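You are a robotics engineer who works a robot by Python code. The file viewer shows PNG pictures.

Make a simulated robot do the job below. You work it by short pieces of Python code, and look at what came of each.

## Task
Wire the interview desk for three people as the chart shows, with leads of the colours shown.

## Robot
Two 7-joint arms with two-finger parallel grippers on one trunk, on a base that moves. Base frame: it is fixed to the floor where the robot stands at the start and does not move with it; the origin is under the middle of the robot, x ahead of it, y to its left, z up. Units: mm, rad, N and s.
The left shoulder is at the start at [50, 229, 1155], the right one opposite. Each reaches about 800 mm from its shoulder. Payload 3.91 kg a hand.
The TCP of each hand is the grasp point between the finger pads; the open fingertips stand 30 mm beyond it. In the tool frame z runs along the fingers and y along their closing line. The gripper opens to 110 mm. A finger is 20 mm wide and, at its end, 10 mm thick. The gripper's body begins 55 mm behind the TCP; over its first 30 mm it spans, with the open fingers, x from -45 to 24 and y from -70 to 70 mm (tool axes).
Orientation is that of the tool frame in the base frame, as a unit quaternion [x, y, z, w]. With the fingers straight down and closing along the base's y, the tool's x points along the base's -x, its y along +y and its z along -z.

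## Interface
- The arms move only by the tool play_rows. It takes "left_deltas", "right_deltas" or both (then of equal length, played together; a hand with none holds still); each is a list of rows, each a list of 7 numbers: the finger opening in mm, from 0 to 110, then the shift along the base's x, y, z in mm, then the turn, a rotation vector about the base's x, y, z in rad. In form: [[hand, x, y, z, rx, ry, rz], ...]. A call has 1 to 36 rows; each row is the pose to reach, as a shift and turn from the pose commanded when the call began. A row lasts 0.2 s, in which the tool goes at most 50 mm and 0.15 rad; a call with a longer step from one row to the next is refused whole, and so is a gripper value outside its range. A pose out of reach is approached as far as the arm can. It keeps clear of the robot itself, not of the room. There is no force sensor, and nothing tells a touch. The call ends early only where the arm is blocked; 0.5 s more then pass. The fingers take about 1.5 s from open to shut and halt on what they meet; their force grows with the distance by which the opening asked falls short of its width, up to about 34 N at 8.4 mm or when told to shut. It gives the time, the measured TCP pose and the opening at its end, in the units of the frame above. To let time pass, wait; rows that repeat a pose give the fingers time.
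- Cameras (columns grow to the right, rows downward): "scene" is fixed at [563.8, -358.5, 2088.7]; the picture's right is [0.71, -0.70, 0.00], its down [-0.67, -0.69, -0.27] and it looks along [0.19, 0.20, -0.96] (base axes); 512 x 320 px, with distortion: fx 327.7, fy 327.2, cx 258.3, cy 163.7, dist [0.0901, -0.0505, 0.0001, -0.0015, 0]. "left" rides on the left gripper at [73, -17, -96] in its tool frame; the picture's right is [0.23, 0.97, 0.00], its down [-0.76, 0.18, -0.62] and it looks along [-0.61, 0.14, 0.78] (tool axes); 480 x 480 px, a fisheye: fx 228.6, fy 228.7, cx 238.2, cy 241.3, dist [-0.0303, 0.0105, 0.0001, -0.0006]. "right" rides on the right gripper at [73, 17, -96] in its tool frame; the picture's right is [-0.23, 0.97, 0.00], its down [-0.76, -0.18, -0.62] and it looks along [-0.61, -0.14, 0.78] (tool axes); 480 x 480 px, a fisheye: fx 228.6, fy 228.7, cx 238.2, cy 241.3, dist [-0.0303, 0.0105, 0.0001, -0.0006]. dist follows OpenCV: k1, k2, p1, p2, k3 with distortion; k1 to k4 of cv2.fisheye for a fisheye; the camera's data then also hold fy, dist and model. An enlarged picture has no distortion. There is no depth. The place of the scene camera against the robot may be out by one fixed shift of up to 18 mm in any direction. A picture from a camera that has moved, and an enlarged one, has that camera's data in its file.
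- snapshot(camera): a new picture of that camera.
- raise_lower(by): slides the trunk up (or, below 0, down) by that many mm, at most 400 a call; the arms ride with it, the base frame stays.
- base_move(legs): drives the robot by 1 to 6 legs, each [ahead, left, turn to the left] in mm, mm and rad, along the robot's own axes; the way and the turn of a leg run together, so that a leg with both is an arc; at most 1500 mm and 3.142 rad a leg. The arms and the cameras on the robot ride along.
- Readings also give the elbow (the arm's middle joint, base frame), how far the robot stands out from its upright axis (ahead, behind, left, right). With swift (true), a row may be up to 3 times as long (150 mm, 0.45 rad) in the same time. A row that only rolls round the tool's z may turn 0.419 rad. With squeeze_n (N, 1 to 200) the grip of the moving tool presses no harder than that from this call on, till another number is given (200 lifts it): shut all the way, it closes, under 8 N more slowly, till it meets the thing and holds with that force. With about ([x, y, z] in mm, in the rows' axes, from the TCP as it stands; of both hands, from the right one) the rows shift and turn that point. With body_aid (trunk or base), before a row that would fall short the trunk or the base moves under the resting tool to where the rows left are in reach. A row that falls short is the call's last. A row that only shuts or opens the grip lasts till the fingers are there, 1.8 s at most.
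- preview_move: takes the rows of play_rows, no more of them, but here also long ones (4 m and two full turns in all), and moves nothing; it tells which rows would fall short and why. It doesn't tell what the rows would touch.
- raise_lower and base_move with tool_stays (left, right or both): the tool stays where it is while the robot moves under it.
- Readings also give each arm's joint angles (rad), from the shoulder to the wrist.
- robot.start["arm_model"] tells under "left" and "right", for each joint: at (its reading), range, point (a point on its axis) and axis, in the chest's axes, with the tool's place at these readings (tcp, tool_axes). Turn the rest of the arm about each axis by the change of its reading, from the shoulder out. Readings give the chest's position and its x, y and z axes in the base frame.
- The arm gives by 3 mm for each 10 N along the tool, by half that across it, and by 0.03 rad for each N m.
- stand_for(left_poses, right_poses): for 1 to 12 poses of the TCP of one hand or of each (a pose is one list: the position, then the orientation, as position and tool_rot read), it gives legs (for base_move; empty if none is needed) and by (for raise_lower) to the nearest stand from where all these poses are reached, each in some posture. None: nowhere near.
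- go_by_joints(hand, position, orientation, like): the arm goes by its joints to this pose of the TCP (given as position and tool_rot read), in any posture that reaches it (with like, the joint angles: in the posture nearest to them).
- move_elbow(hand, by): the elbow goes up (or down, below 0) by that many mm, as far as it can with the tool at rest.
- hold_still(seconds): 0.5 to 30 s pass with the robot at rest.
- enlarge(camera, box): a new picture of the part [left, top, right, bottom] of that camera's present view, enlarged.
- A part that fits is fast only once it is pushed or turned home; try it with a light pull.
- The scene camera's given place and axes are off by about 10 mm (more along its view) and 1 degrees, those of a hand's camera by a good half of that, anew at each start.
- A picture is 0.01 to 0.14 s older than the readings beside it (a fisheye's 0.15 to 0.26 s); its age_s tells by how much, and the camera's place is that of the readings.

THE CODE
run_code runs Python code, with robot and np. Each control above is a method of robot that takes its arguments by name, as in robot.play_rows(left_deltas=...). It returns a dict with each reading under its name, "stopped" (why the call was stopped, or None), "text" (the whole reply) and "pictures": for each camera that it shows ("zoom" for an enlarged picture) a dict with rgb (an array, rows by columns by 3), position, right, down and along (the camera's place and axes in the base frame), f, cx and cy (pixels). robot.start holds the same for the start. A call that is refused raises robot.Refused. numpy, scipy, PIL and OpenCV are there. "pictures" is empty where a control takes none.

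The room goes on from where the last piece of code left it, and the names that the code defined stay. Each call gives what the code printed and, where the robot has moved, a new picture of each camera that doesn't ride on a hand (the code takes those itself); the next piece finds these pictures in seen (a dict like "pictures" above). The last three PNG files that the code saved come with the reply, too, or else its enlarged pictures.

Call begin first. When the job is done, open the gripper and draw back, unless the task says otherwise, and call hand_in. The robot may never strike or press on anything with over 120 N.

Request:
begin()

```text
The code runs in /workdir/runs/start0.
t: 0.0
left_position: [428.7, 118.1, 1203.5]
left_tool_rot: [0.0, 1.0, 0.0, 0.0]
left_grip_width: 110.0
left_joint angles: [1.967, 0.506, -1.332, 1.566, -1.197, 1.983, -1.96]
left_elbow: [306.1, 362.6, 1268.2]
right_position: [390.0, -298.8, 1170.2]
right_tool_rot: [0.0, 1.0, 0.0, 0.0]
right_grip_width: 110.1
right_joint angles: [-0.328, 2.285, 0.621, 1.834, -0.878, 1.559, -2.543]
right_elbow: [134.9, -458.1, 1349.8]
trunk travel left (down, up): [-375.0, 128.0]
robot x, y, heading: [-2.1, 5.8, 0.003]
stands out: [473.0, 295.0, 430.0, 531.0]
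chest position: [-0.2, -0.3, 1155.3]
chest axes: [[1.0, 0.0, 0.0], [0.0, 1.0, 0.0], [0.0, 0.0, 1.0]]
at 0 s; pictures: scene
```

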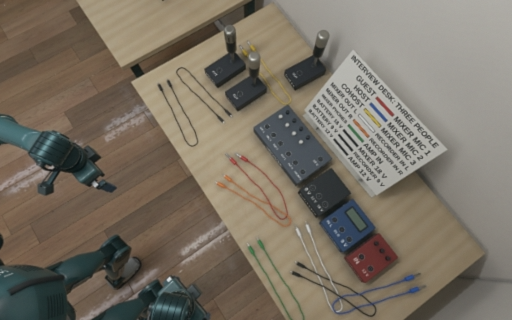

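```python
from PIL import Image
import cv2, json
def save(p,name,scale=1):
    im=Image.fromarray(p['rgb'])
    if scale!=1: im=im.resize((int(im.width*scale),int(im.height*scale)),Image.LANCZOS)
    im.save(name)
print(robot.start.keys())
print({k:(v if k!='rgb' else v.shape) for k,v in robot.start['pictures']['scene'].items()})
print(robot.start['arm_model'])
r=robot.enlarge(camera='scene',box=[300,45,450,200]); save(r['pictures']['zoom'],'a.png')
print({k:(v if k!='rgb' else v.shape) for k,v in r['pictures']['zoom'].items()})
r=robot.enlarge(camera='scene',box=[190,15,340,130]); save(r['pictures']['zoom'],'b.png')
r=robot.enlarge(camera='scene',box=[245,95,405,290]); save(r['pictures']['zoom'],'c.png')
```

```text
dict_keys(['stopped', 'text', 't', 'left_position', 'left_tool_rot', 'left_grip_width', 'left_joint angles', 'left_elbow', 'right_position', 'right_tool_rot', 'right_grip_width', 'right_joint angles', 'right_elbow', 'trunk travel left (down, up)', 'robot x, y, heading', 'stands out', 'chest position', 'chest axes', 'pictures', 'arm_model'])
{'position': array([ 563.8, -358.5, 2088.7]), 'right': array([ 0.7147, -0.6995,  0.    ]), 'down': array([-0.6728, -0.6874, -0.2735]), 'along': array([ 0.1913,  0.1954, -0.9619]), 'f': 327.7, 'cx': 258.3, 'cy': 163.7, 'fy': 327.2, 'dist': array([ 0.0901, -0.0505,  0.0001, -0.0015,  0.    ]), 'model': 'radial', 'age_s': 0.043, 'rgb': (320, 512, 3)}
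{'left': {'at': [1.96611, 0.50562, -1.33238, 1.56556, -1.19712, 1.98304, -1.95966], 'range': [[-1.15192, 2.96706], [-0.40143, 2.56563], [-2.56563, 2.56563], [0.03491, 2.51327], [-2.86234, 2.86234], [-2.00713, 2.00713], [-3.00197, 3.00197]], 'point': [[50.0, 164.6, 0.0], [50.0, 229.0, 0.0], [125.1, 274.0, 31.3], [307.2, 362.1, 112.4], [356.6, 290.5, 157.6], [427.5, 117.6, 239.4], [427.6, 117.6, 184.4]], 'axis': [[0.0, -1.0, 0.0], [-0.3851, 0.0, 0.9229], [-0.8074, -0.4843, -0.3369], [0.4798, -0.2067, -0.8527], [-0.3476, 0.8476, -0.401], [0.9252, 0.3796, 0.0005], [-0.0006, 0.0001, 1.0]], 'slides': [False, False, False, False, False, False, False], 'tcp': [427.7, 117.6, 49.4], 'tool_axes': [[-1.0, -0.0005, -0.0006], [-0.0005, 1.0, -0.0001], [0.0006, -0.0001, -1.0]]}, 'right': {'at': [-0.32777, 2.28411, 0.62064, 1.83382, -0.87825, 1.55858, -2.54207], 'range': [[-1.15192, 2.96706], [-0.40143, 2.56563], [-2.56563, 2.56563], [0.03491, 2.51327], [-2.86234, 2.86234], [-2.00713, 2.00713], [-3.00197, 3.00197]], 'point': [[50.0, -164.6, 0.0], [50.0, -229.0, 0.0], [69.6, -299.3, 57.6], [133.5, -455.8, 195.1], [221.6, -414.3, 206.8], [390.0, -299.2, 204.4], [390.1, -299.2, 149.4]], 'axis': [[0.0, -1.0, 0.0], [-0.9468, 0.0, 0.3219], [0.2106, -0.7562, 0.6195], [-0.3526, 0.5323, 0.7696], [0.8257, 0.564, -0.0119], [-0.564, 0.8257, 0.0], [0.0003, 0.0002, -1.0]], 'slides': [False, False, False, False, False, False, False], 'tcp': [390.1, -299.2, 14.4], 'tool_axes': [[-1.0, 0.0002, -0.0003], [0.0002, 1.0, 0.0002], [0.0003, 0.0002, -1.0]]}}
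{'position': array([ 563.8, -358.5, 2088.7]), 'right': array([ 0.7147, -0.6995,  0.    ]), 'down': array([-0.6728, -0.6874, -0.2735]), 'along': array([ 0.1913,  0.1954, -0.9619]), 'f': 681.8, 'cx': 17.9, 'cy': 244.5, 'age_s': 0.043, 'rgb': (320, 512, 3)}
at 0 s; pictures: a.png, b.png, c.png
```

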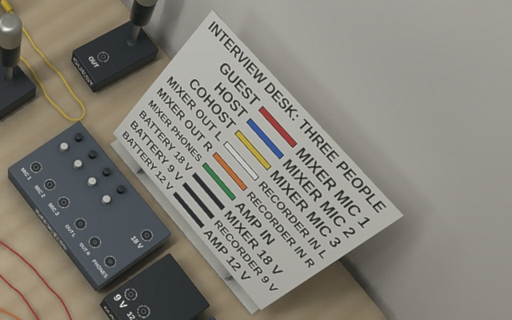

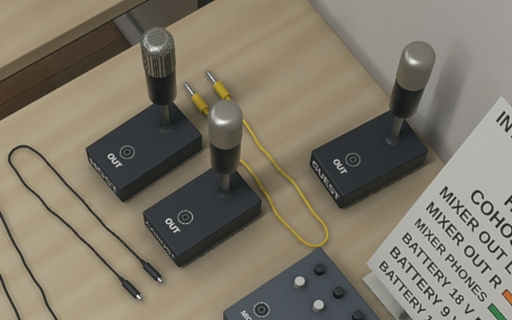

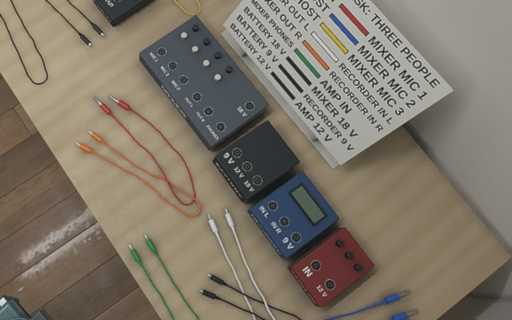

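```python
r=robot.enlarge(camera='scene',box=[310,70,430,170]); save(r['pictures']['zoom'],'a.png',2)
r=robot.enlarge(camera='scene',box=[230,200,440,320]); save(r['pictures']['zoom'],'b.png',2)
r=robot.enlarge(camera='scene',box=[130,30,320,230]); save(r['pictures']['zoom'],'c.png',2)
```

```text
at 0 s; pictures: a.png, b.png, c.png
```

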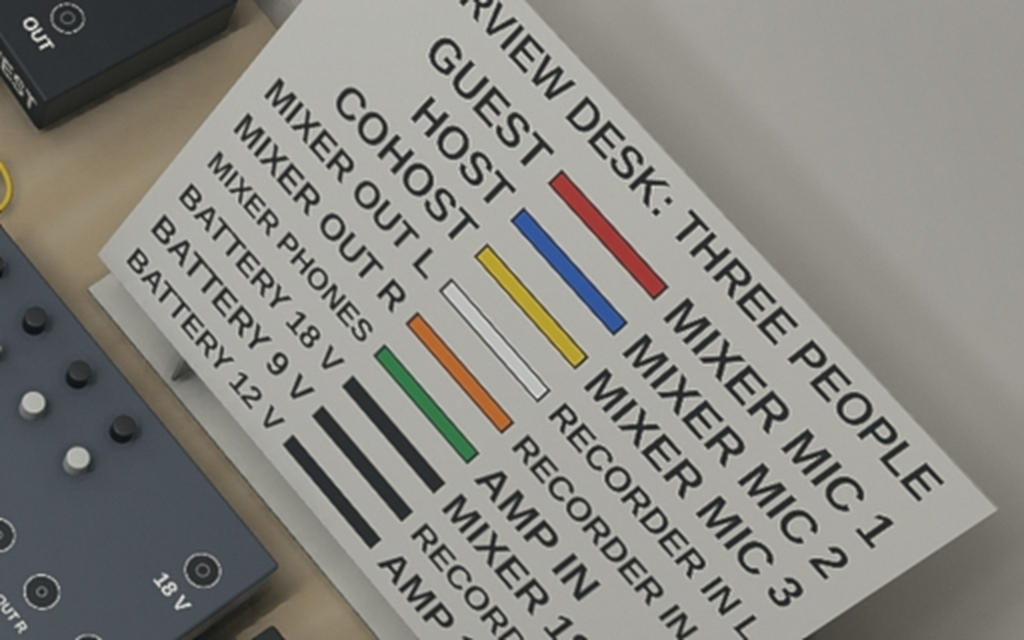

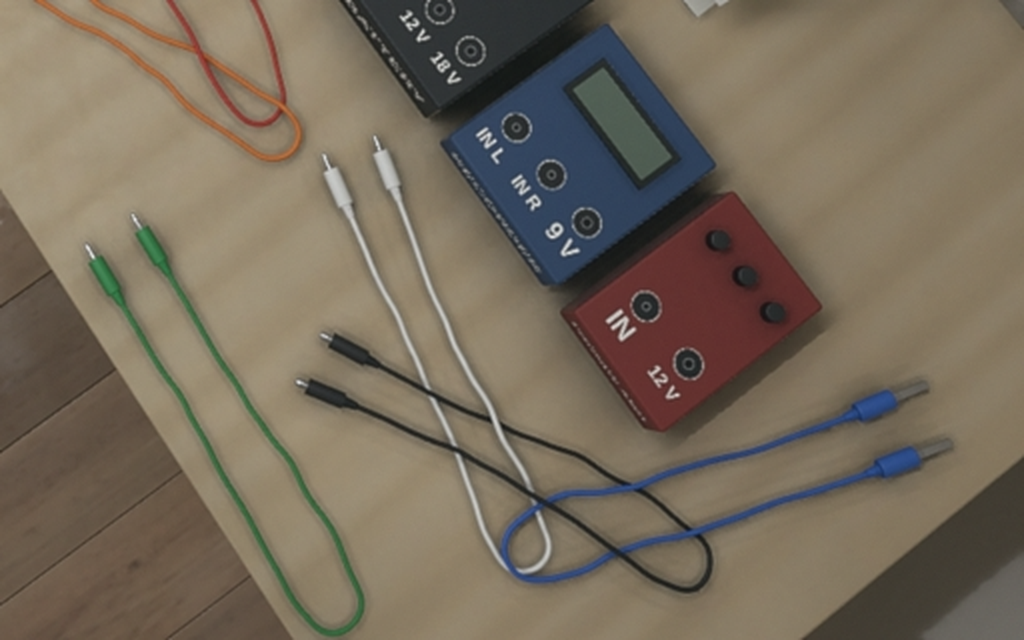

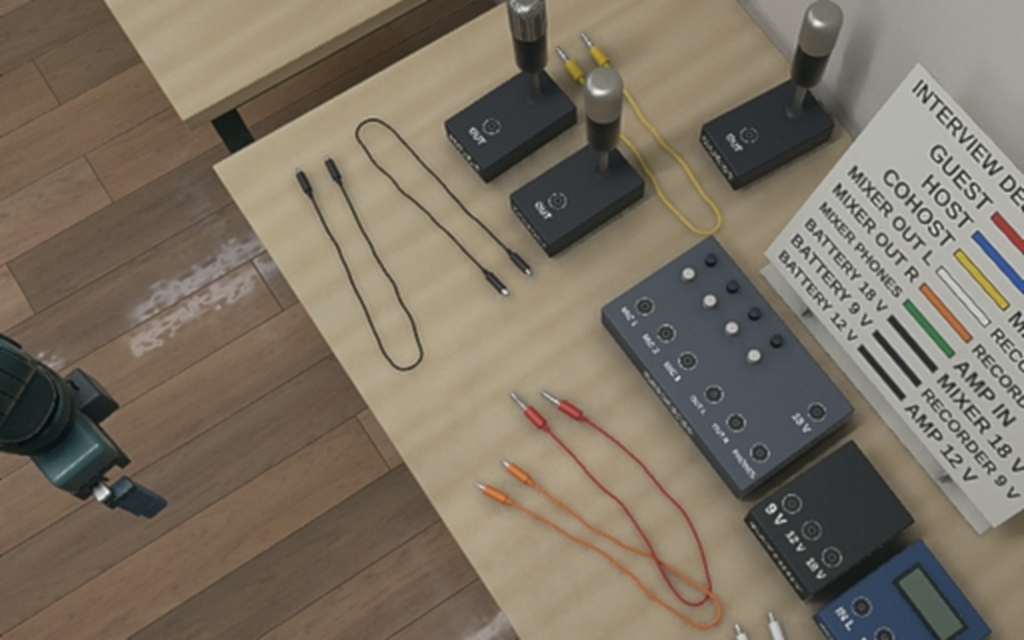

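```python
r=robot.snapshot(camera='left'); save(r['pictures']['left'],'a.png',1.5); print(r['text'])
print({k:(v if k!='rgb' else v.shape) for k,v in r['pictures']['left'].items()})
r=robot.snapshot(camera='right'); save(r['pictures']['right'],'b.png',1.5)
print({k:(v if k!='rgb' else v.shape) for k,v in r['pictures']['right'].items()})
r=robot.snapshot(camera='scene'); save(r['pictures']['scene'],'c.png',2.5)
import time
```

```text
taken
{'position': array([ 354.1,  100.7, 1300.7]), 'right': array([-2.284e-01,  9.735e-01, -3.000e-04]), 'down': array([0.7607, 0.1787, 0.624 ]), 'along': array([ 0.6076,  0.1423, -0.7814]), 'f': 228.6, 'cx': 238.2, 'cy': 241.3, 'fy': 228.7, 'dist': array([-0.0303,  0.0105,  0.0001, -0.0006]), 'model': 'fisheye', 'age_s': 0.157, 'rgb': (480, 480, 3)}
{'position': array([ 316.1, -282.7, 1265. ]), 'right': array([0.2272, 0.9739, 0.0015]), 'down': array([ 0.7606, -0.1784,  0.6243]), 'along': array([ 0.6082, -0.1406, -0.7812]), 'f': 228.6, 'cx': 238.2, 'cy': 241.3, 'fy': 228.7, 'dist': array([-0.0303,  0.0105,  0.0001, -0.0006]), 'model': 'fisheye', 'age_s': 0.202, 'rgb': (480, 480, 3)}
at 0 s; pictures: a.png, b.png, c.png
```

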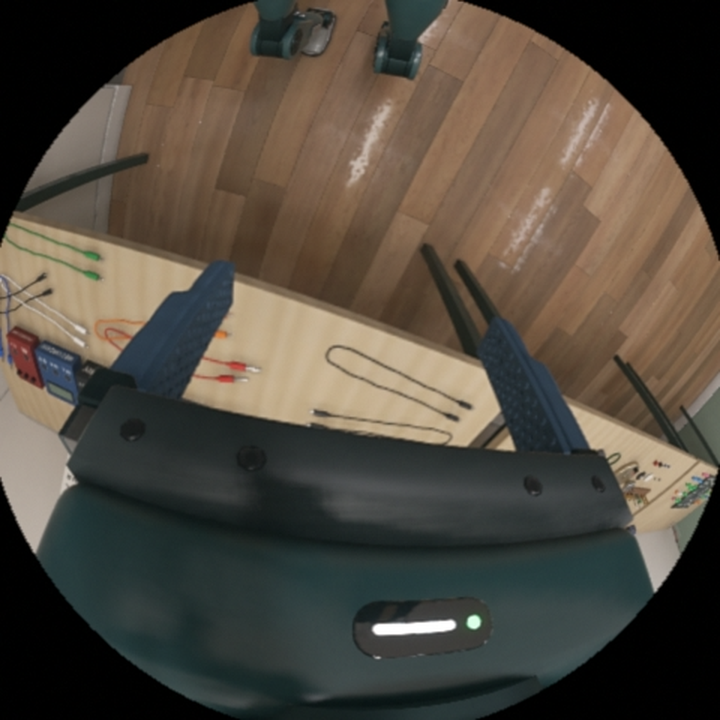

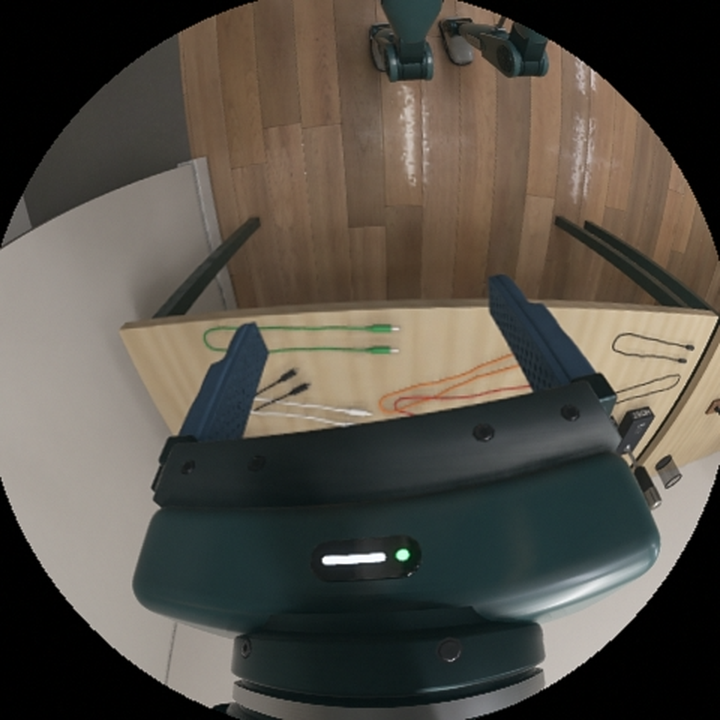

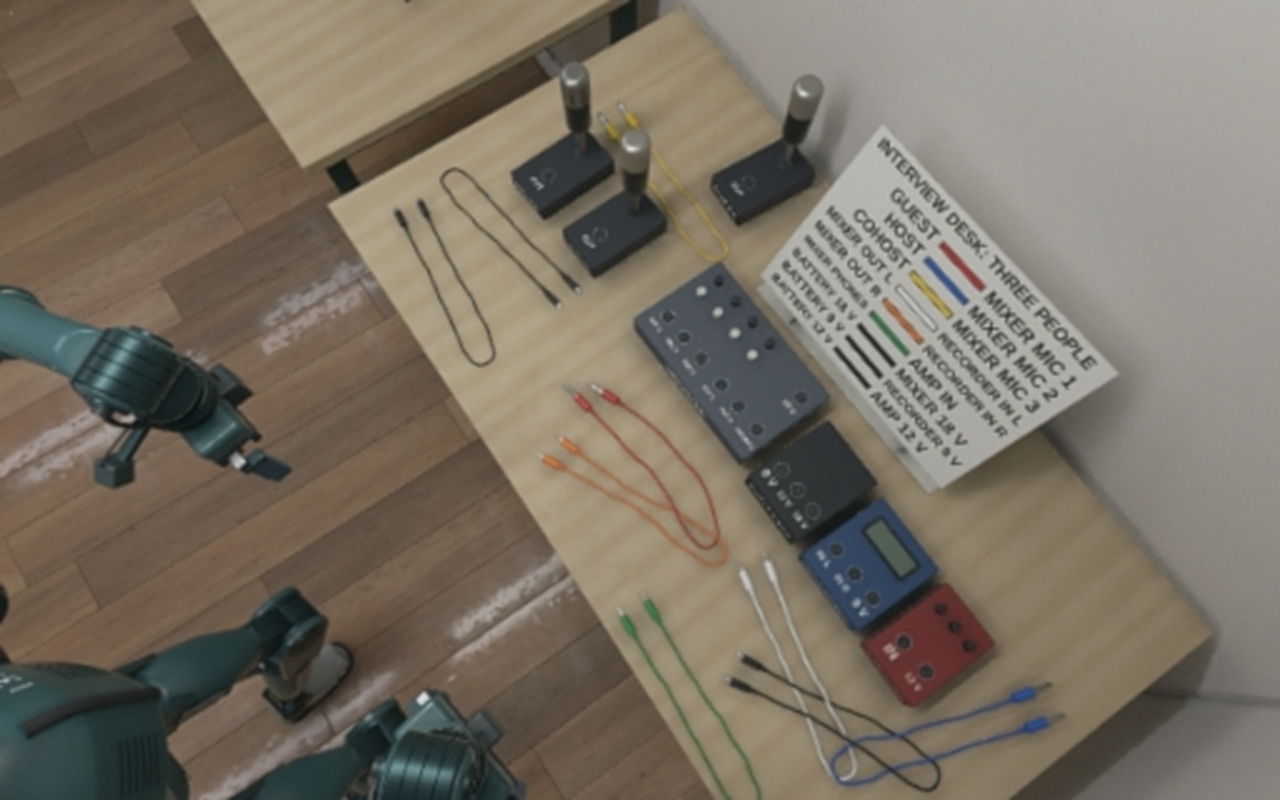

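```python
open('lib.py','w').write('''
import numpy as np, cv2
from PIL import Image, ImageDraw
from scipy.spatial.transform import Rotation as Rot
def camR(p):
    R=np.array([p['right'],p['down'],p['along']],float).T
    U,_,V=np.linalg.svd(R); return U@V
def ray(p,u,v):
    f=p['f']; fy=p.get('fy',f)
    K=np.array([[f,0,p['cx']],[0,fy,p['cy']],[0,0,1.]])
    m=p.get('model')
    if m=='fisheye':
        x=(u-p['cx'])/f; y=(v-p['cy'])/fy; td=np.hypot(x,y); k=p['dist']; t=td
        for i in range(20):
            t=td/(1+k[0]*t**2+k[1]*t**4+k[2]*t**6+k[3]*t**8)
        s=np.sin(t)/max(td,1e-9); d=np.array([x*s,y*s,np.cos(t)])
    elif m=='radial':
        q=cv2.undistortPoints(np.array([[[u,v]]],float),K,np.array(p['dist']))[0,0]; d=np.array([q[0],q[1],1])
    else:
        d=np.array([(u-p['cx'])/f,(v-p['cy'])/fy,1])
    d=camR(p)@d; return np.array(p['position'],float),d/np.linalg.norm(d)
def proj(p,P):
    P=np.asarray(P,float); q=(P-np.array(p['position']))@camR(p)
    f=p['f']; fy=p.get('fy',f); m=p.get('model')
    X,Y,Z=q[...,0],q[...,1],q[...,2]
    if m=='fisheye':
        r=np.hypot(X,Y); t=np.arctan2(r,Z); k=p['dist']
        td=t*(1+k[0]*t**2+k[1]*t**4+k[2]*t**6+k[3]*t**8); s=td/np.maximum(r,1e-9); x=X*s; y=Y*s
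    elif m=='radial':
        x=X/Z;y=Y/Z;k=p['dist'];r2=x*x+y*y;g=1+k[0]*r2+k[1]*r2**2+k[4]*r2**3
        x,y=x*g+2*k[2]*x*y+k[3]*(r2+2*x*x),y*g+k[2]*(r2+2*y*y)+2*k[3]*x*y
    else:
        x=X/Z;y=Y/Z
    return np.stack([f*x+p['cx'],fy*y+p['cy']],-1)
def onz(p,u,v,z):
    o,d=ray(p,u,v); return o+d*(z-o[2])/d[2]
def tri(rays):
    A=np.zeros((3,3));b=np.zeros(3)
    for o,d in rays:
        M=np.eye(3)-np.outer(d,d);A+=M;b+=M@o
    P=np.linalg.solve(A,b)
    return P,[round(float(np.linalg.norm(np.cross(P-o,d))),2) for o,d in rays]
def ortho(p,x0,x1,y0,y1,z,s=1.0,grid=50):
    # top view: up = +x, left = +y
    ys=np.arange(y1,y0,-1/s); xs=np.arange(x1,x0,-1/s)
    Y,X=np.meshgrid(ys,xs); uv=proj(p,np.stack([X,Y,np.full_like(X,z)],-1)).astype(np.float32)
    im=cv2.remap(p['rgb'],uv[...,0],uv[...,1],cv2.INTER_CUBIC)
    im=Image.fromarray(im); d=ImageDraw.Draw(im)
    if grid:
        for x in np.arange(np.ceil(x0/grid)*grid,x1,grid):
            d.line([(0,(x1-x)*s),(8,(x1-x)*s)],fill=(255,255,0)); d.text((10,(x1-x)*s-5),str(int(x)),fill=(255,255,0))
            for y in np.arange(np.ceil(y0/grid)*grid,y1,grid):
                u=(y1-y)*s;v=(x1-x)*s; d.line([(u-2,v),(u+2,v)],fill=(0,255,255)); d.line([(u,v-2),(u,v+2)],fill=(0,255,255))
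        for y in np.arange(np.ceil(y0/grid)*grid,y1,grid):
            d.line([((y1-y)*s,0),((y1-y)*s,8)],fill=(255,255,0)); d.text(((y1-y)*s-10,10),str(int(y)),fill=(255,255,0))
    return im
''')
exec(open('lib.py').read())
np.set_printoptions(precision=1,suppress=True)
L=robot.snapshot(camera='left')['pictures']['left'];R_=robot.snapshot(camera='right')['pictures']['right'];S=robot.snapshot(camera='scene')['pictures']['scene']
# green plug bodies, black plugs
for s,l,r in [((628,625),(92,256),(380,328)),((652,610),(90,274),(380,350)),((401,218),(464,404),(690,347)),((424,209),(452,416),(682,361))]:
    print(tri([ray(S,s[0]/2.5-.3,s[1]/2.5-.3),ray(L,l[0]/1.5,l[1]/1.5),ray(R_,r[0]/1.5,r[1]/1.5)]))
```

```text
(array([ 573.6, -312.8,  858.6]), [13.25, 8.72, 5.82])
(array([ 610.6, -321.6,  860.1]), [11.86, 6.5, 6.53])
(array([757.9, 405. , 855.1]), [10.21, 3.19, 13.02])
(array([796. , 393.5, 854.5]), [9.51, 5.13, 14.33])
at 0 s; pictures: none, as the robot has not moved
```

```python
def scene_mosaic(x0,x1,y0,y1,z,s=1.0,tiles=None):
    ys=np.arange(y1,y0,-1/s); xs=np.arange(x1,x0,-1/s)
    Y,X=np.meshgrid(ys,xs); P=np.stack([X,Y,np.full_like(X,z)],-1)
    out=np.zeros(X.shape+(3,),np.uint8)
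    for p in tiles:
        uv=proj(p,P).astype(np.float32)
        h,w=p['rgb'].shape[:2]
        m=(uv[...,0]>1)&(uv[...,0]<w-2)&(uv[...,1]>1)&(uv[...,1]<h-2)
        im=cv2.remap(p['rgb'],uv[...,0],uv[...,1],cv2.INTER_CUBIC); out[m]=im[m]
    im=Image.fromarray(out); d=ImageDraw.Draw(im); grid=50
    for x in np.arange(np.ceil(x0/grid)*grid,x1,grid):
        d.text((2,(x1-x)*s-5),str(int(x)),fill=(255,255,0))
        for y in np.arange(np.ceil(y0/grid)*grid,y1,grid):
            u=(y1-y)*s;v=(x1-x)*s; d.line([(u-2,v),(u+2,v)],fill=(0,255,255)); d.line([(u,v-2),(u,v+2)],fill=(0,255,255))
    for y in np.arange(np.ceil(y0/grid)*grid,y1,grid):
        d.text(((y1-y)*s-10,2),str(int(y)),fill=(255,255,0))
    return im
def scene_tiles():
    T=[robot.snapshot(camera='scene')['pictures']['scene']]
    for box in [[120,0,280,100],[260,0,420,100],[140,80,300,180],[270,80,430,180],[190,150,350,250],[320,150,480,250],[220,220,380,320],[340,220,500,320]]:
        T.append(robot.enlarge(camera='scene',box=box)['pictures']['zoom'])
    return T
T0=scene_tiles()
scene_mosaic(480,1400,-800,600,852,1.1,T0).save('a.png')
```

```text
at 0 s; pictures: a.png
```

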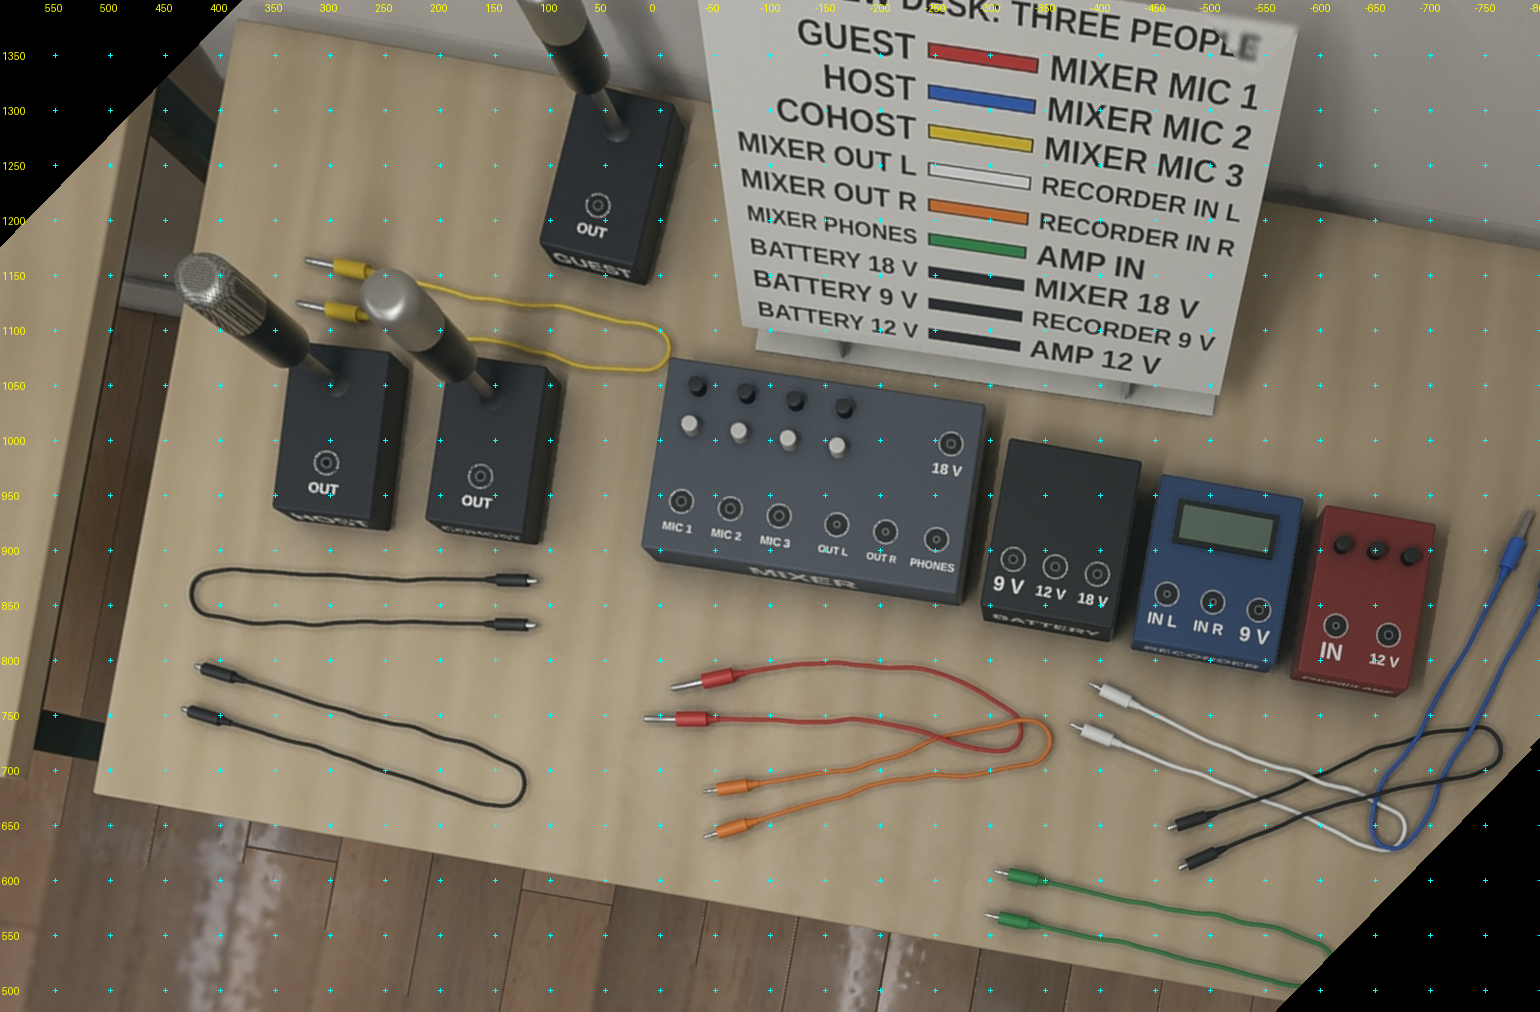

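```python
open('lib2.py','w').write('''
from scipy.optimize import least_squares
AM=robot.start['arm_model']
ST={k:v for k,v in robot.start.items()}
def upd(r):
    for k,v in r.items():
        if k not in('pictures',): ST[k]=v
    if r.get('stopped'): print('STOPPED:',r['stopped'])
    return r
def pose(h):
    return np.array(ST[h+'_position'],float),Rot.from_quat(ST[h+'_tool_rot']).as_matrix()
def chest():
    return np.array(ST['chest position'],float),np.array(ST['chest axes'],float).T
def _rod(a,t):
    K=np.array([[0,-a[2],a[1]],[a[2],0,-a[0]],[-a[1],a[0],0]]); return np.eye(3)+np.sin(t)*K+(1-np.cos(t))*K@K
_A={h:dict(ax=[np.array(a)/np.linalg.norm(a) for a in AM[h]['axis']],pt=[np.array(p) for p in AM[h]['point']],at=np.array(AM[h]['at']),tcp=np.array(AM[h]['tcp']),R=np.array(AM[h]['tool_axes']).T,rg=np.array(AM[h]['range'])) for h in AM}
def fk(h,q,ch=None):
    m=_A[h]; c,C=ch if ch is not None else chest()
    R=C.copy();t=c.copy();pts=[];axs=[]
    for i in range(7):
        pts.append(R@m['pt'][i]+t); axs.append(R@m['ax'][i])
        Ri=_rod(m['ax'][i],q[i]-m['at'][i]); t=t+R@(m['pt'][i]-Ri@m['pt'][i]); R=R@Ri
    return R@m['tcp']+t,R@m['R'],np.array(pts),np.array(axs)
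def ik(h,P,R,q0,ch=None,it=80,margin=0.03,center=0.0):
    rg=_A[h]['rg']; q=np.clip(np.array(q0,float),rg[:,0]+margin,rg[:,1]-margin); mid=rg.mean(1); half=(rg[:,1]-rg[:,0])/2
    for k in range(it):
        p,Rc,pts,axs=fk(h,q,ch)
        e=np.r_[(P-p)/300,Rot.from_matrix(R@Rc.T).as_rotvec()]
        if np.linalg.norm(e)<1e-4 and (center==0 or k>it*0.6): break
        J=np.vstack([np.cross(axs,p-pts).T/300,axs.T])
        w=np.ones(7)
        for _ in range(2):
            Jw=J*w; Ji=Jw.T@np.linalg.inv(Jw@Jw.T+1e-3*np.eye(6)); dq=Ji@e
            if center and k<it*0.6:
                g=-center*((q-mid)/half)**5; dq=dq+(np.eye(7)-Ji@Jw)@(g*w)
            bad=((q+dq>rg[:,1]-margin)|(q+dq<rg[:,0]+margin))&(w>0)
            if not bad.any(): break
            w[bad]=0
        n=np.abs(dq).max(); dq*=min(1,0.3/max(n,1e-9))
        q=np.clip(q+dq,rg[:,0]+margin,rg[:,1]-margin)
    p,Rc,pts,axs=fk(h,q,ch)
    return q,np.linalg.norm(P-p)+300*np.linalg.norm(Rot.from_matrix(R@Rc.T).as_rotvec()),pts
def iks(h,P,R,ch=None,n=12,seed=0):
    rs=np.random.RandomState(seed); rg=_A[h]['rg']; out=[]
    for i in range(n):
        q0=ST[h+'_joint angles'] if i==0 else rg.mean(1)+(rs.rand(7)-.5)*(rg[:,1]-rg[:,0])*0.8
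        q,e,pts=ik(h,P,R,q0,ch,center=0.5)
        if e<1: out.append((float(np.minimum(q-rg[:,0],rg[:,1]-q).min()),q,pts))
    out.sort(key=lambda a:-a[0]); return out
def toolR(z,x):
    z=np.array(z,float);z/=np.linalg.norm(z);x=np.array(x,float);x=x-z*(x@z);x/=np.linalg.norm(x)
    return np.array([x,np.cross(z,x),z]).T
UP=np.array([0,0,1.])
def az(a): return np.array([np.cos(np.radians(a)),np.sin(np.radians(a)),0])
def leanR(a,t,camtop=True):
    # fingers point toward azimuth a, tilted t deg from straight down
    t=np.radians(t); z=az(a)*np.sin(t)-UP*np.cos(t); x=az(a)*np.cos(t)+UP*np.sin(t)
    return toolR(z,x if camtop else -x)
''')
exec(open('lib2.py').read())
for h in ['left','right']:
    p,R,pts,axs=fk(h,ST[h+'_joint angles']); print(p,pts, np.linalg.norm(pts[3]-pts[1]),np.linalg.norm(pts[5]-pts[3]))
r=robot.enlarge(camera='scene',box=[310,270,395,320]); save(r['pictures']['zoom'],'a.png',2)
r=robot.enlarge(camera='scene',box=[255,185,315,235]); save(r['pictures']['zoom'],'b.png',2)
r=robot.enlarge(camera='scene',box=[0,180,220,320]); save(r['pictures']['zoom'],'c.png',2)
```

```text
[ 427.4  117.4 1205.1] [[  49.8  164.3 1155.3]
 [  49.8  228.7 1155.3]
 [ 124.9  273.7 1186.7]
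 [ 306.8  361.9 1267.9]
 [ 356.2  290.3 1313.2]
 [ 427.   117.4 1395.1]
 [ 427.1  117.4 1340.1]] 310.64643789621687 300.6348948773024
[ 389.8 -299.3 1169.7] [[  49.8 -164.9 1155.3]
 [  49.8 -229.3 1155.3]
 [  69.4 -299.5 1213. ]
 [ 133.4 -455.9 1350.6]
 [ 221.5 -414.3 1362.2]
 [ 389.8 -299.1 1359.7]
 [ 389.9 -299.2 1304.7]] 310.6034448977519 300.66975338439823
at 0 s; pictures: a.png, b.png, c.png
```

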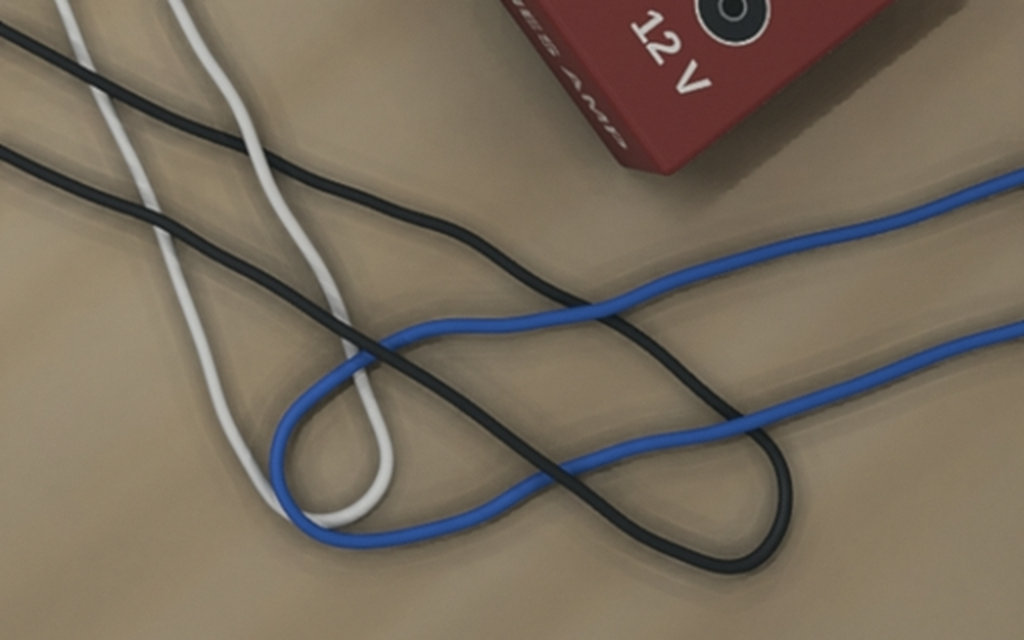

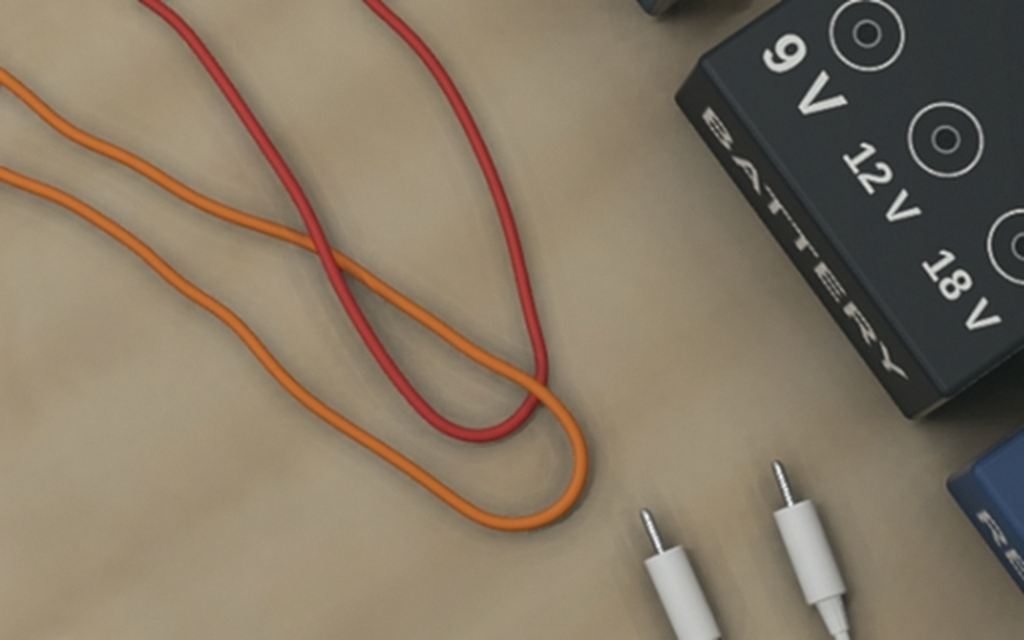

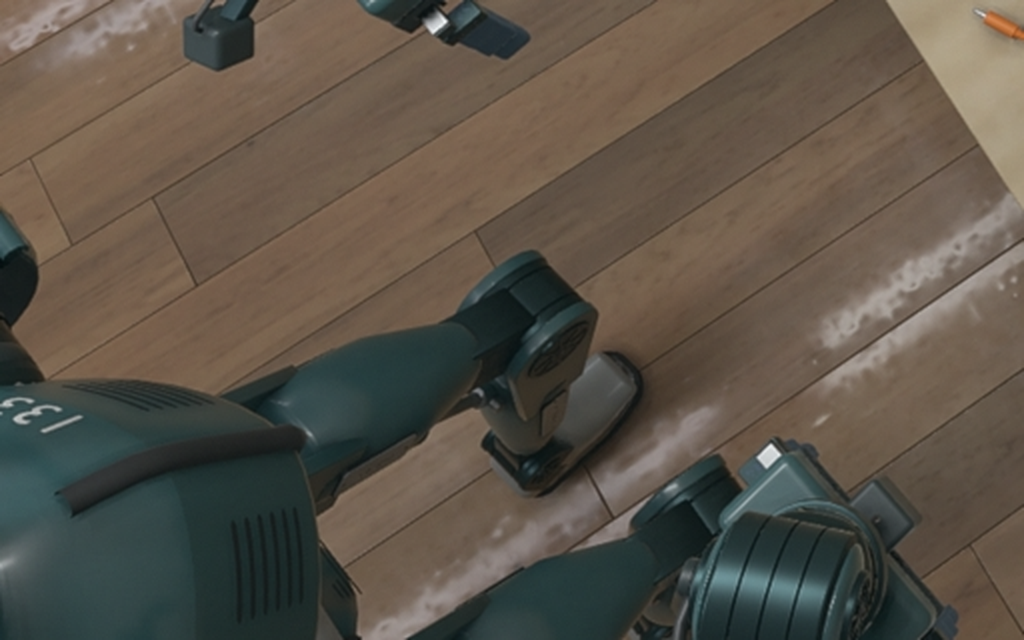

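```python
open('lib3.py','w').write('''
GR={'left':110,'right':110}
def rows_for(h,wps,step=45,ang=0.14):
    # wps: list of (P,R,grip)
    P0,R0=pose(h); Pp,Rp=P0,R0; rows=[]
    for P,R,g in wps:
        P=Pp if P is None else np.array(P,float); R=Rp if R is None else R
        rv=Rot.from_matrix(R@Rp.T).as_rotvec()
        n=max(1,int(np.ceil(max(np.linalg.norm(P-Pp)/step,np.linalg.norm(rv)/ang))))
        for i in range(1,n+1):
            rows.append((Pp+(P-Pp)*i/n,Rot.from_rotvec(rv*i/n).as_matrix()@Rp,g))
        Pp,Rp=P,R
    return rows
def _d(h,rows,base=None):
    P0,R0=pose(h) if base is None else base
    return [[float(GR[h] if g is None else g)]+[float(a) for a in P-P0]+[float(a) for a in Rot.from_matrix(R@R0.T).as_rotvec()] for P,R,g in rows]
def play(h,rows,**kw):
    r=None
    while rows:
        R0=pose(h)[1]; n=0
        while n<min(36,len(rows)) and np.linalg.norm(Rot.from_matrix(rows[n][1]@R0.T).as_rotvec())<2.9: n+=1
        part,rows=rows[:n],rows[n:]
        d=_d(h,part); r=upd(robot.play_rows(**{h+'_deltas':d},**kw)); GR[h]=d[-1][0]
        P,R=pose(h); e=np.linalg.norm(P-part[-1][0]); ea=np.linalg.norm(Rot.from_matrix(R@part[-1][1].T).as_rotvec())
        if r.get('stopped') or e>8 or ea>0.06:
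            print('OFF by',round(e,1),round(ea,3),r['text'].split(chr(10))[0]); r['bad']=True; return r
    return r
def mv(h,P=None,R=None,g=None,step=45,ang=0.14,**kw):
    return play(h,rows_for(h,[(P,R,g)],step,ang),**kw)
def path(h,wps,step=45,ang=0.14,**kw):
    return play(h,rows_for(h,wps,step,ang),**kw)
def rel(h,d,step=45,**kw):
    return mv(h,pose(h)[0]+np.array(d,float),None,None,step,**kw)
def grip(h,g,**kw):
    r=upd(robot.play_rows(**{h+'_deltas':[[g,0,0,0,0,0,0]]},**kw)); GR[h]=g; return ST[h+'_grip_width']
def prev(h,wps):
    rows=rows_for(h,wps,2000,1.5); return robot.preview_move(**{h+'_deltas':_d(h,rows)})['text']
def quat(R): return [float(a) for a in Rot.from_matrix(R).as_quat()]
def gj(h,P,R,like=None):
    kw={} if like is None else dict(like=[float(a) for a in like])
    return upd(robot.go_by_joints(hand=h,position=[float(a) for a in P],orientation=quat(R),**kw))
def snap(c):
    r=robot.snapshot(camera=c); return r['pictures'][c]
def zoom(c,box):
    return robot.enlarge(camera=c,box=[float(b) for b in box])['pictures']['zoom']
def show():
    for h in ('left','right'):
        P,R=pose(h); print(h,P,'z',np.round(R[:,2],3).tolist(),'x',np.round(R[:,0],3).tolist(),'g',ST[h+'_grip_width'],'q',ST[h+'_joint angles'],'elb',ST[h+'_elbow'])
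    print('base',ST['robot x, y, heading'],'chest',ST['chest position'],'t',ST['t'])
''')
exec(open('lib3.py').read())
r=upd(robot.raise_lower(by=100)); print(r['text'])
P,R=pose('right')
r=mv('right',[420,-330,1100],leanR(180,0,True)@np.eye(3)); 
r=mv('right',[400,-330,1080],toolR([-0.2,0.6,-0.75],[-1,0,0]))
show()
p=snap('right'); save(p,'a.png',1.5)
```

```text
t: 1.8
left_position: [428.5, 118.1, 1304.2]
left_tool_rot: [0.0, 1.0, 0.0, 0.0]
left_grip_width: 110.0
left_joint angles: [1.965, 0.503, -1.328, 1.562, -1.197, 1.988, -1.96]
left_elbow: [306.1, 359.5, 1363.0]
right_position: [391.6, -299.1, 1268.1]
right_tool_rot: [0.0, 1.0, 0.0, 0.0]
right_grip_width: 110.1
right_joint angles: [-0.325, 2.286, 0.62, 1.831, -0.874, 1.56, -2.545]
right_elbow: [132.4, -455.0, 1446.8]
trunk travel left (down, up): [-475.0, 28.0]
robot x, y, heading: [-2.1, 5.8, 0.003]
stands out: [473.0, 295.0, 429.0, 530.0]
chest position: [-0.5, 0.3, 1253.0]
chest axes: [[1.0, 0.0, -0.0002], [0.0, 1.0, 0.0001], [0.0002, -0.0001, 1.0]]
left [ 429.3  117.3 1303.9] z [0.0, 0.0, -1.0] x [-1.0, 0.0, 0.0] g 110.0 q [1.965, 0.503, -1.328, 1.562, -1.199, 1.986, -1.96] elb [306.6, 363.5, 1363.8]
right [ 396.9 -328.1 1083.3] z [-0.199, 0.612, -0.765] x [-0.98, -0.123, 0.157] g 110.1 q [-1.129, 1.866, 0.944, 1.656, -0.75, 1.4, -3.021] elb [149.5, -519.9, 1289.2]
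base [-2.1, 5.8, 0.003] chest [0.8, 0.6, 1254.0] t 4.7
at 5 s; pictures: scene, a.png
```

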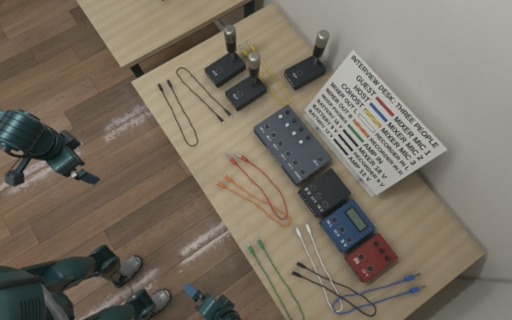

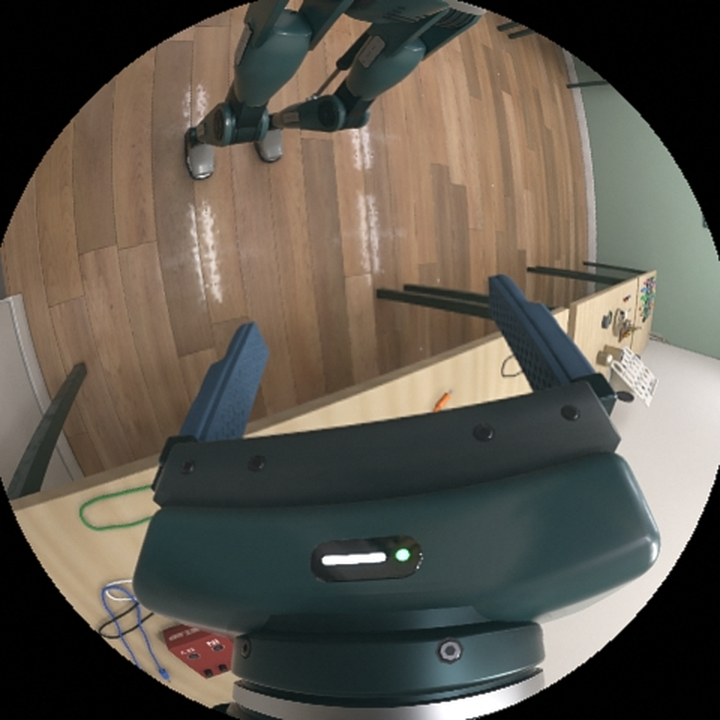

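```python
np.set_printoptions(precision=2,suppress=True)
for h,y in (('right',-200),('left',200)):
    for a,t,top in [(0,0,True),(0,45,True),(0,45,False),(90,45,True),(-90,45,True),(45,45,False),(-45,45,False),(90,45,False),(-90,45,False)]:
        s=iks(h,np.array([500,y,900.]),leanR(a,t,top),n=8)
        print(h,a,t,top,[(round(m,2),np.round(q,2).tolist(),pts[3].round().tolist()) for m,q,pts in s[:1]])
```

```text
right 0 0 True [(0.05, [0.54, -0.35, 0.33, 1.47, -0.49, -1.89, 2.86], [219.0, -128.0, 1013.0])]
right 0 45 True [(0.6, [0.81, 0.85, -1.38, 1.91, 0.19, -1.08, -1.79], [212.0, -448.0, 1106.0])]
right 0 45 False [(0.6, [0.6, 0.8, -1.11, 1.91, 0.16, -1.11, 1.18], [186.0, -439.0, 1070.0])]
right 90 45 True [(0.95, [0.93, 0.82, -1.26, 1.29, -1.12, 1.05, -1.45], [234.0, -443.0, 1124.0])]
right -90 45 True [(0.12, [0.5, -0.25, -0.19, 1.2, -0.92, -1.89, -1.51], [213.0, -148.0, 1001.0])]
right 45 45 False [(0.76, [0.2, 0.56, -0.3, 1.75, 0.95, -1.04, -0.5], [121.0, -387.0, 996.0])]
right -45 45 False [(0.43, [1.44, 0.43, -2.13, 1.69, -2.44, 1.5, -0.77], [335.0, -343.0, 1205.0])]
right 90 45 False [(1.01, [1.02, 0.84, -1.41, 1.29, -1.02, 1.0, 1.65], [241.0, -446.0, 1140.0])]
right -90 45 False [(0.3, [1.41, 0.2, -2.08, 1.2, -1.9, 1.7, -0.45], [352.0, -273.0, 1194.0])]
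left 0 0 True [(0.72, [1.27, 0.66, -1.65, 1.47, -1.79, 1.29, 0.85], [296.0, 403.0, 1177.0])]
left 0 45 True [(0.6, [0.81, 0.85, -1.38, 1.91, 0.19, -1.08, -1.79], [213.0, 449.0, 1105.0])]
left 0 45 False [(0.6, [0.14, 0.39, -0.42, 1.91, 0.03, -1.17, 0.55], [108.0, 340.0, 969.0])]
left 90 45 True [(0.12, [0.51, -0.25, -0.2, 1.2, -0.92, -1.89, -1.5], [213.0, 149.0, 1002.0])]
left -90 45 True [(0.95, [0.93, 0.82, -1.26, 1.29, -1.12, 1.05, -1.45], [235.0, 444.0, 1124.0])]
left 45 45 False [(0.43, [1.44, 0.43, -2.13, 1.69, -2.43, 1.5, -0.77], [336.0, 343.0, 1205.0])]
left -45 45 False [(0.76, [0.2, 0.55, -0.3, 1.75, 0.94, -1.04, -0.5], [122.0, 388.0, 996.0])]
left 90 45 False [(0.3, [1.41, 0.2, -2.08, 1.2, -1.9, 1.71, -0.45], [352.0, 273.0, 1194.0])]
left -90 45 False [(1.01, [1.02, 0.84, -1.41, 1.29, -1.02, 1.0, 1.65], [242.0, 446.0, 1140.0])]
at 5 s; pictures: none, as the robot has not moved
```

```python
Pn=np.array([420,-300,1050.]);Rn=leanR(120,40,True)
s=iks('right',Pn,Rn,n=12)
for m,q,pts in s[:4]: print(m,q,pts[3])
r=gj('right',Pn,Rn,s[0][1]); show()
B1=snap('right'); save(B1,'a.png',1.5)
mv('right',[420,-120,1020],leanR(140,30,True)); show()
B2=snap('right'); save(B2,'b.png',1.5)
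```

```text
0.4295829973432832 [ 1.38  1.13 -1.5   1.52 -0.95  1.58 -1.74] [ 197.59 -500.84 1227.55]
0.4250963031728996 [ 1.37  1.13 -1.48  1.52 -0.96  1.58 -1.73] [ 197.41 -500.79 1226.03]
0.18800822583353266 [ 1.89 -0.21  2.21  1.52 -2.   -1.75 -0.05] [ 345.61 -178.43 1338.07]
0.17162113863251827 [-0.98  2.27  0.44  1.52 -0.38  1.27 -2.13] [ 231.04 -461.13 1353.15]
left [ 429.3  117.1 1304. ] z [0.0, 0.0, -1.0] x [-1.0, 0.0, 0.0] g 110.0 q [1.99, 0.501, -1.346, 1.546, -1.182, 1.984, -1.969] elb [306.0, 360.3, 1368.6]
right [ 420.5 -300.2 1051.1] z [-0.316, 0.557, -0.768] x [-0.384, 0.665, 0.64] g 110.1 q [-1.121, 2.124, 0.749, 1.531, -0.597, 1.354, -1.96] elb [211.1, -484.5, 1308.9]
base [-2.1, 5.8, 0.003] chest [-0.3, 0.4, 1247.9] t 9.8
OFF by 30.0 0.068 t: 11.4
left [ 429.5  117.3 1303.9] z [0.0, 0.0, -1.0] x [-1.0, 0.0, 0.0] g 110.0 q [1.991, 0.499, -1.346, 1.545, -1.182, 1.986, -1.97] elb [305.0, 360.9, 1364.4]
right [ 422.1 -149.5 1025.1] z [-0.382, 0.365, -0.849] x [-0.618, 0.582, 0.529] g 110.1 q [-1.155, 2.562, 0.747, 1.625, -0.564, 1.108, -1.918] elb [297.7, -388.5, 1343.8]
base [-2.1, 5.8, 0.003] chest [-0.5, 0.2, 1247.2] t 11.4
at 11 s; pictures: scene, a.png, b.png
```

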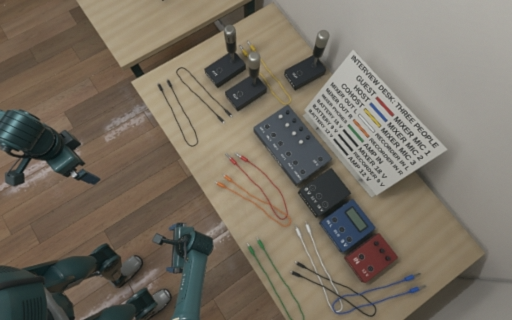

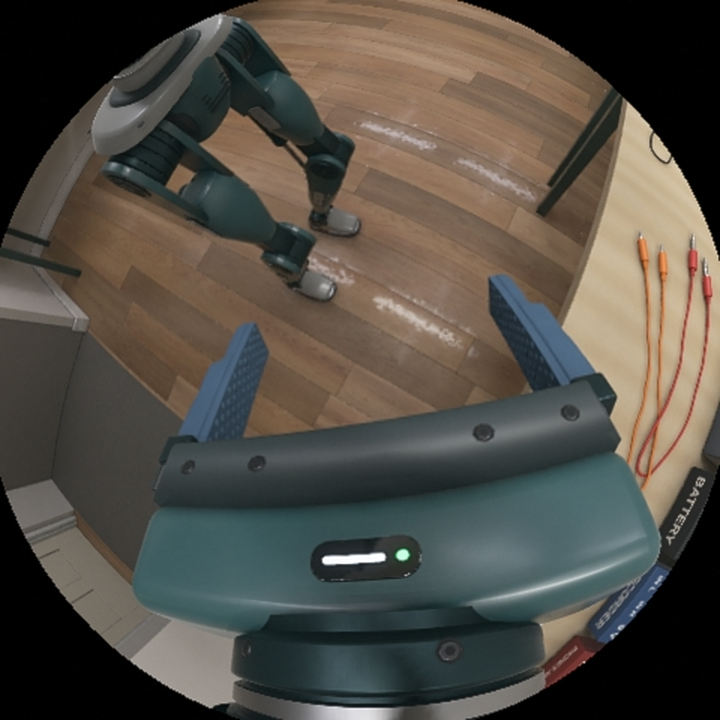

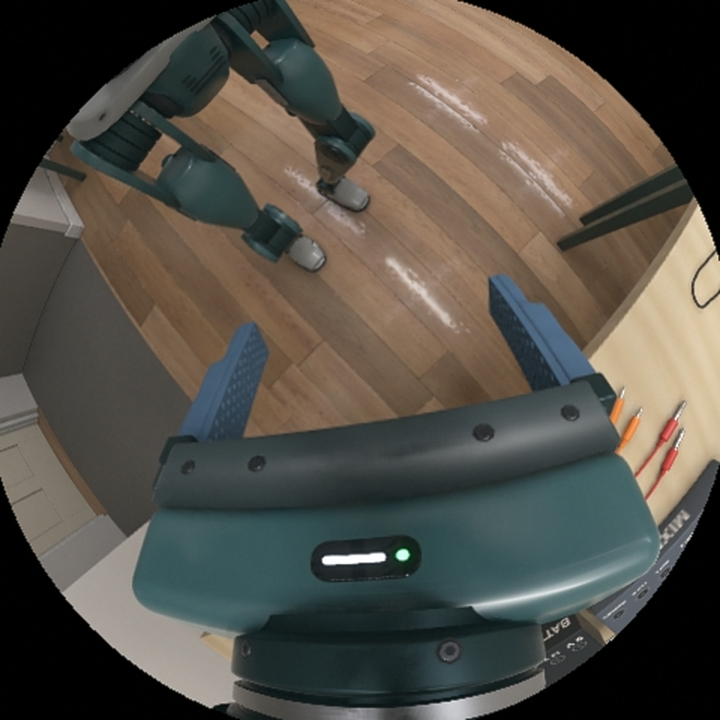

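```python
print(fk('right',ST['right_joint angles'])[0],ST['right_position'])
for a,b in [((207,97),(208,68)),((287,250),(272,233)),((332,160),(343,140)),((232,205),(205,190)),((115,175),(80,150))]:
    print(tri([ray(B1,a[0]/1.5,a[1]/1.5),ray(B2,b[0]/1.5,b[1]/1.5)]))
print(r['text'])
```

```text
[ 421.03 -149.37 1024.9 ] [422.1, -149.5, 1025.1]
(array([-24.48,  36.6 , 791.53]), [2.96, 2.96])
(array([  80.45, -131.42,  423.3 ]), [1.0, 1.0])
(array([ 80.49, 150.98, 408.51]), [6.06, 6.06])
(array([  55.55, -129.49,  679.45]), [5.52, 5.52])
(array([ -57.62, -166.16,  870.28]), [6.11, 6.11])
t: 9.8
left_position: [429.3, 117.1, 1304.0]
left_tool_rot: [0.0, 1.0, 0.0, 0.0]
left_grip_width: 110.0
left_joint angles: [1.99, 0.501, -1.346, 1.546, -1.182, 1.984, -1.969]
left_elbow: [306.0, 360.3, 1368.6]
right_position: [420.5, -300.2, 1051.1]
right_tool_rot: [0.471, 0.814, 0.172, -0.294]
right_grip_width: 110.1
right_joint angles: [-1.121, 2.124, 0.749, 1.531, -0.597, 1.354, -1.96]
right_elbow: [211.1, -484.5, 1308.9]
trunk travel left (down, up): [-475.0, 28.0]
robot x, y, heading: [-2.1, 5.8, 0.003]
stands out: [524.0, 295.0, 428.0, 554.0]
chest position: [-0.3, 0.4, 1247.9]
chest axes: [[1.0, 0.0, 0.0001], [0.0, 1.0, 0.0], [-0.0001, 0.0, 1.0]]
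at 11 s; pictures: none, as the robot has not moved
```

```python
Pn=np.array([500,-280,1100.]);Rn=leanR(0,55,True)
s=iks('right',Pn,Rn,n=12)
for m,q,pts in s[:4]: print(m,q,pts[3])
try:
    r=gj('right',Pn,Rn,s[0][1])
except robot.Refused as e: print(e)
Pn=np.array([500,280,1100.])
s=iks('left',Pn,Rn,n=12)
for m,q,pts in s[:4]: print(m,q,pts[3])
try:
    r=gj('left',Pn,Rn,s[0][1])
except robot.Refused as e: print(e)
show()
save(snap('left'),'a.png',1.5);save(snap('right'),'b.png',1.5)
```

```text
0.27235961202677794 [ 1.24  1.25 -1.35  2.24  0.56 -1.09 -1.93] [ 159.78 -517.27 1214.08]
0.2723556829176248 [ 1.14  1.24 -1.23  2.24  0.56 -1.11 -1.97] [ 158.65 -516.4  1204.27]
0.2723547688923169 [ 1.12  1.24 -1.21  2.24  0.56 -1.11 -1.97] [ 158.4  -516.14 1201.93]
0.27235365689968427 [ 1.09  1.24 -1.18  2.24  0.56 -1.12 -1.98] [ 158.08 -515.79 1199.04]
0.2727807013020249 [ 1.09  1.24 -1.18  2.24  0.56 -1.12 -1.98] [ 158.39  515.98 1199.07]
0.27277690938662635 [ 1.11  1.24 -1.2   2.24  0.56 -1.11 -1.98] [ 158.63  516.26 1201.3 ]
0.27277245373556314 [ 1.14  1.24 -1.23  2.24  0.56 -1.11 -1.97] [ 158.92  516.55 1203.91]
0.27275533720005196 [ 1.24  1.25 -1.34  2.24  0.56 -1.09 -1.93] [ 160.07  517.45 1213.89]
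left [ 498.9  280.3 1099.2] z [0.819, 0.005, -0.573] x [0.573, 0.002, 0.819] g 110.0 q [1.114, 1.241, -1.199, 2.246, 0.564, -1.122, -1.974] elb [160.3, 517.1, 1201.2]
right [ 499.4 -279.4 1100.8] z [0.821, 0.0, -0.571] x [0.571, 0.0, 0.821] g 110.1 q [1.218, 1.255, -1.314, 2.244, 0.569, -1.094, -1.946] elb [157.2, -515.8, 1209.5]
base [-2.1, 5.8, 0.003] chest [-0.2, -0.9, 1245.7] t 20.9
at 21 s; pictures: scene, a.png, b.png
```

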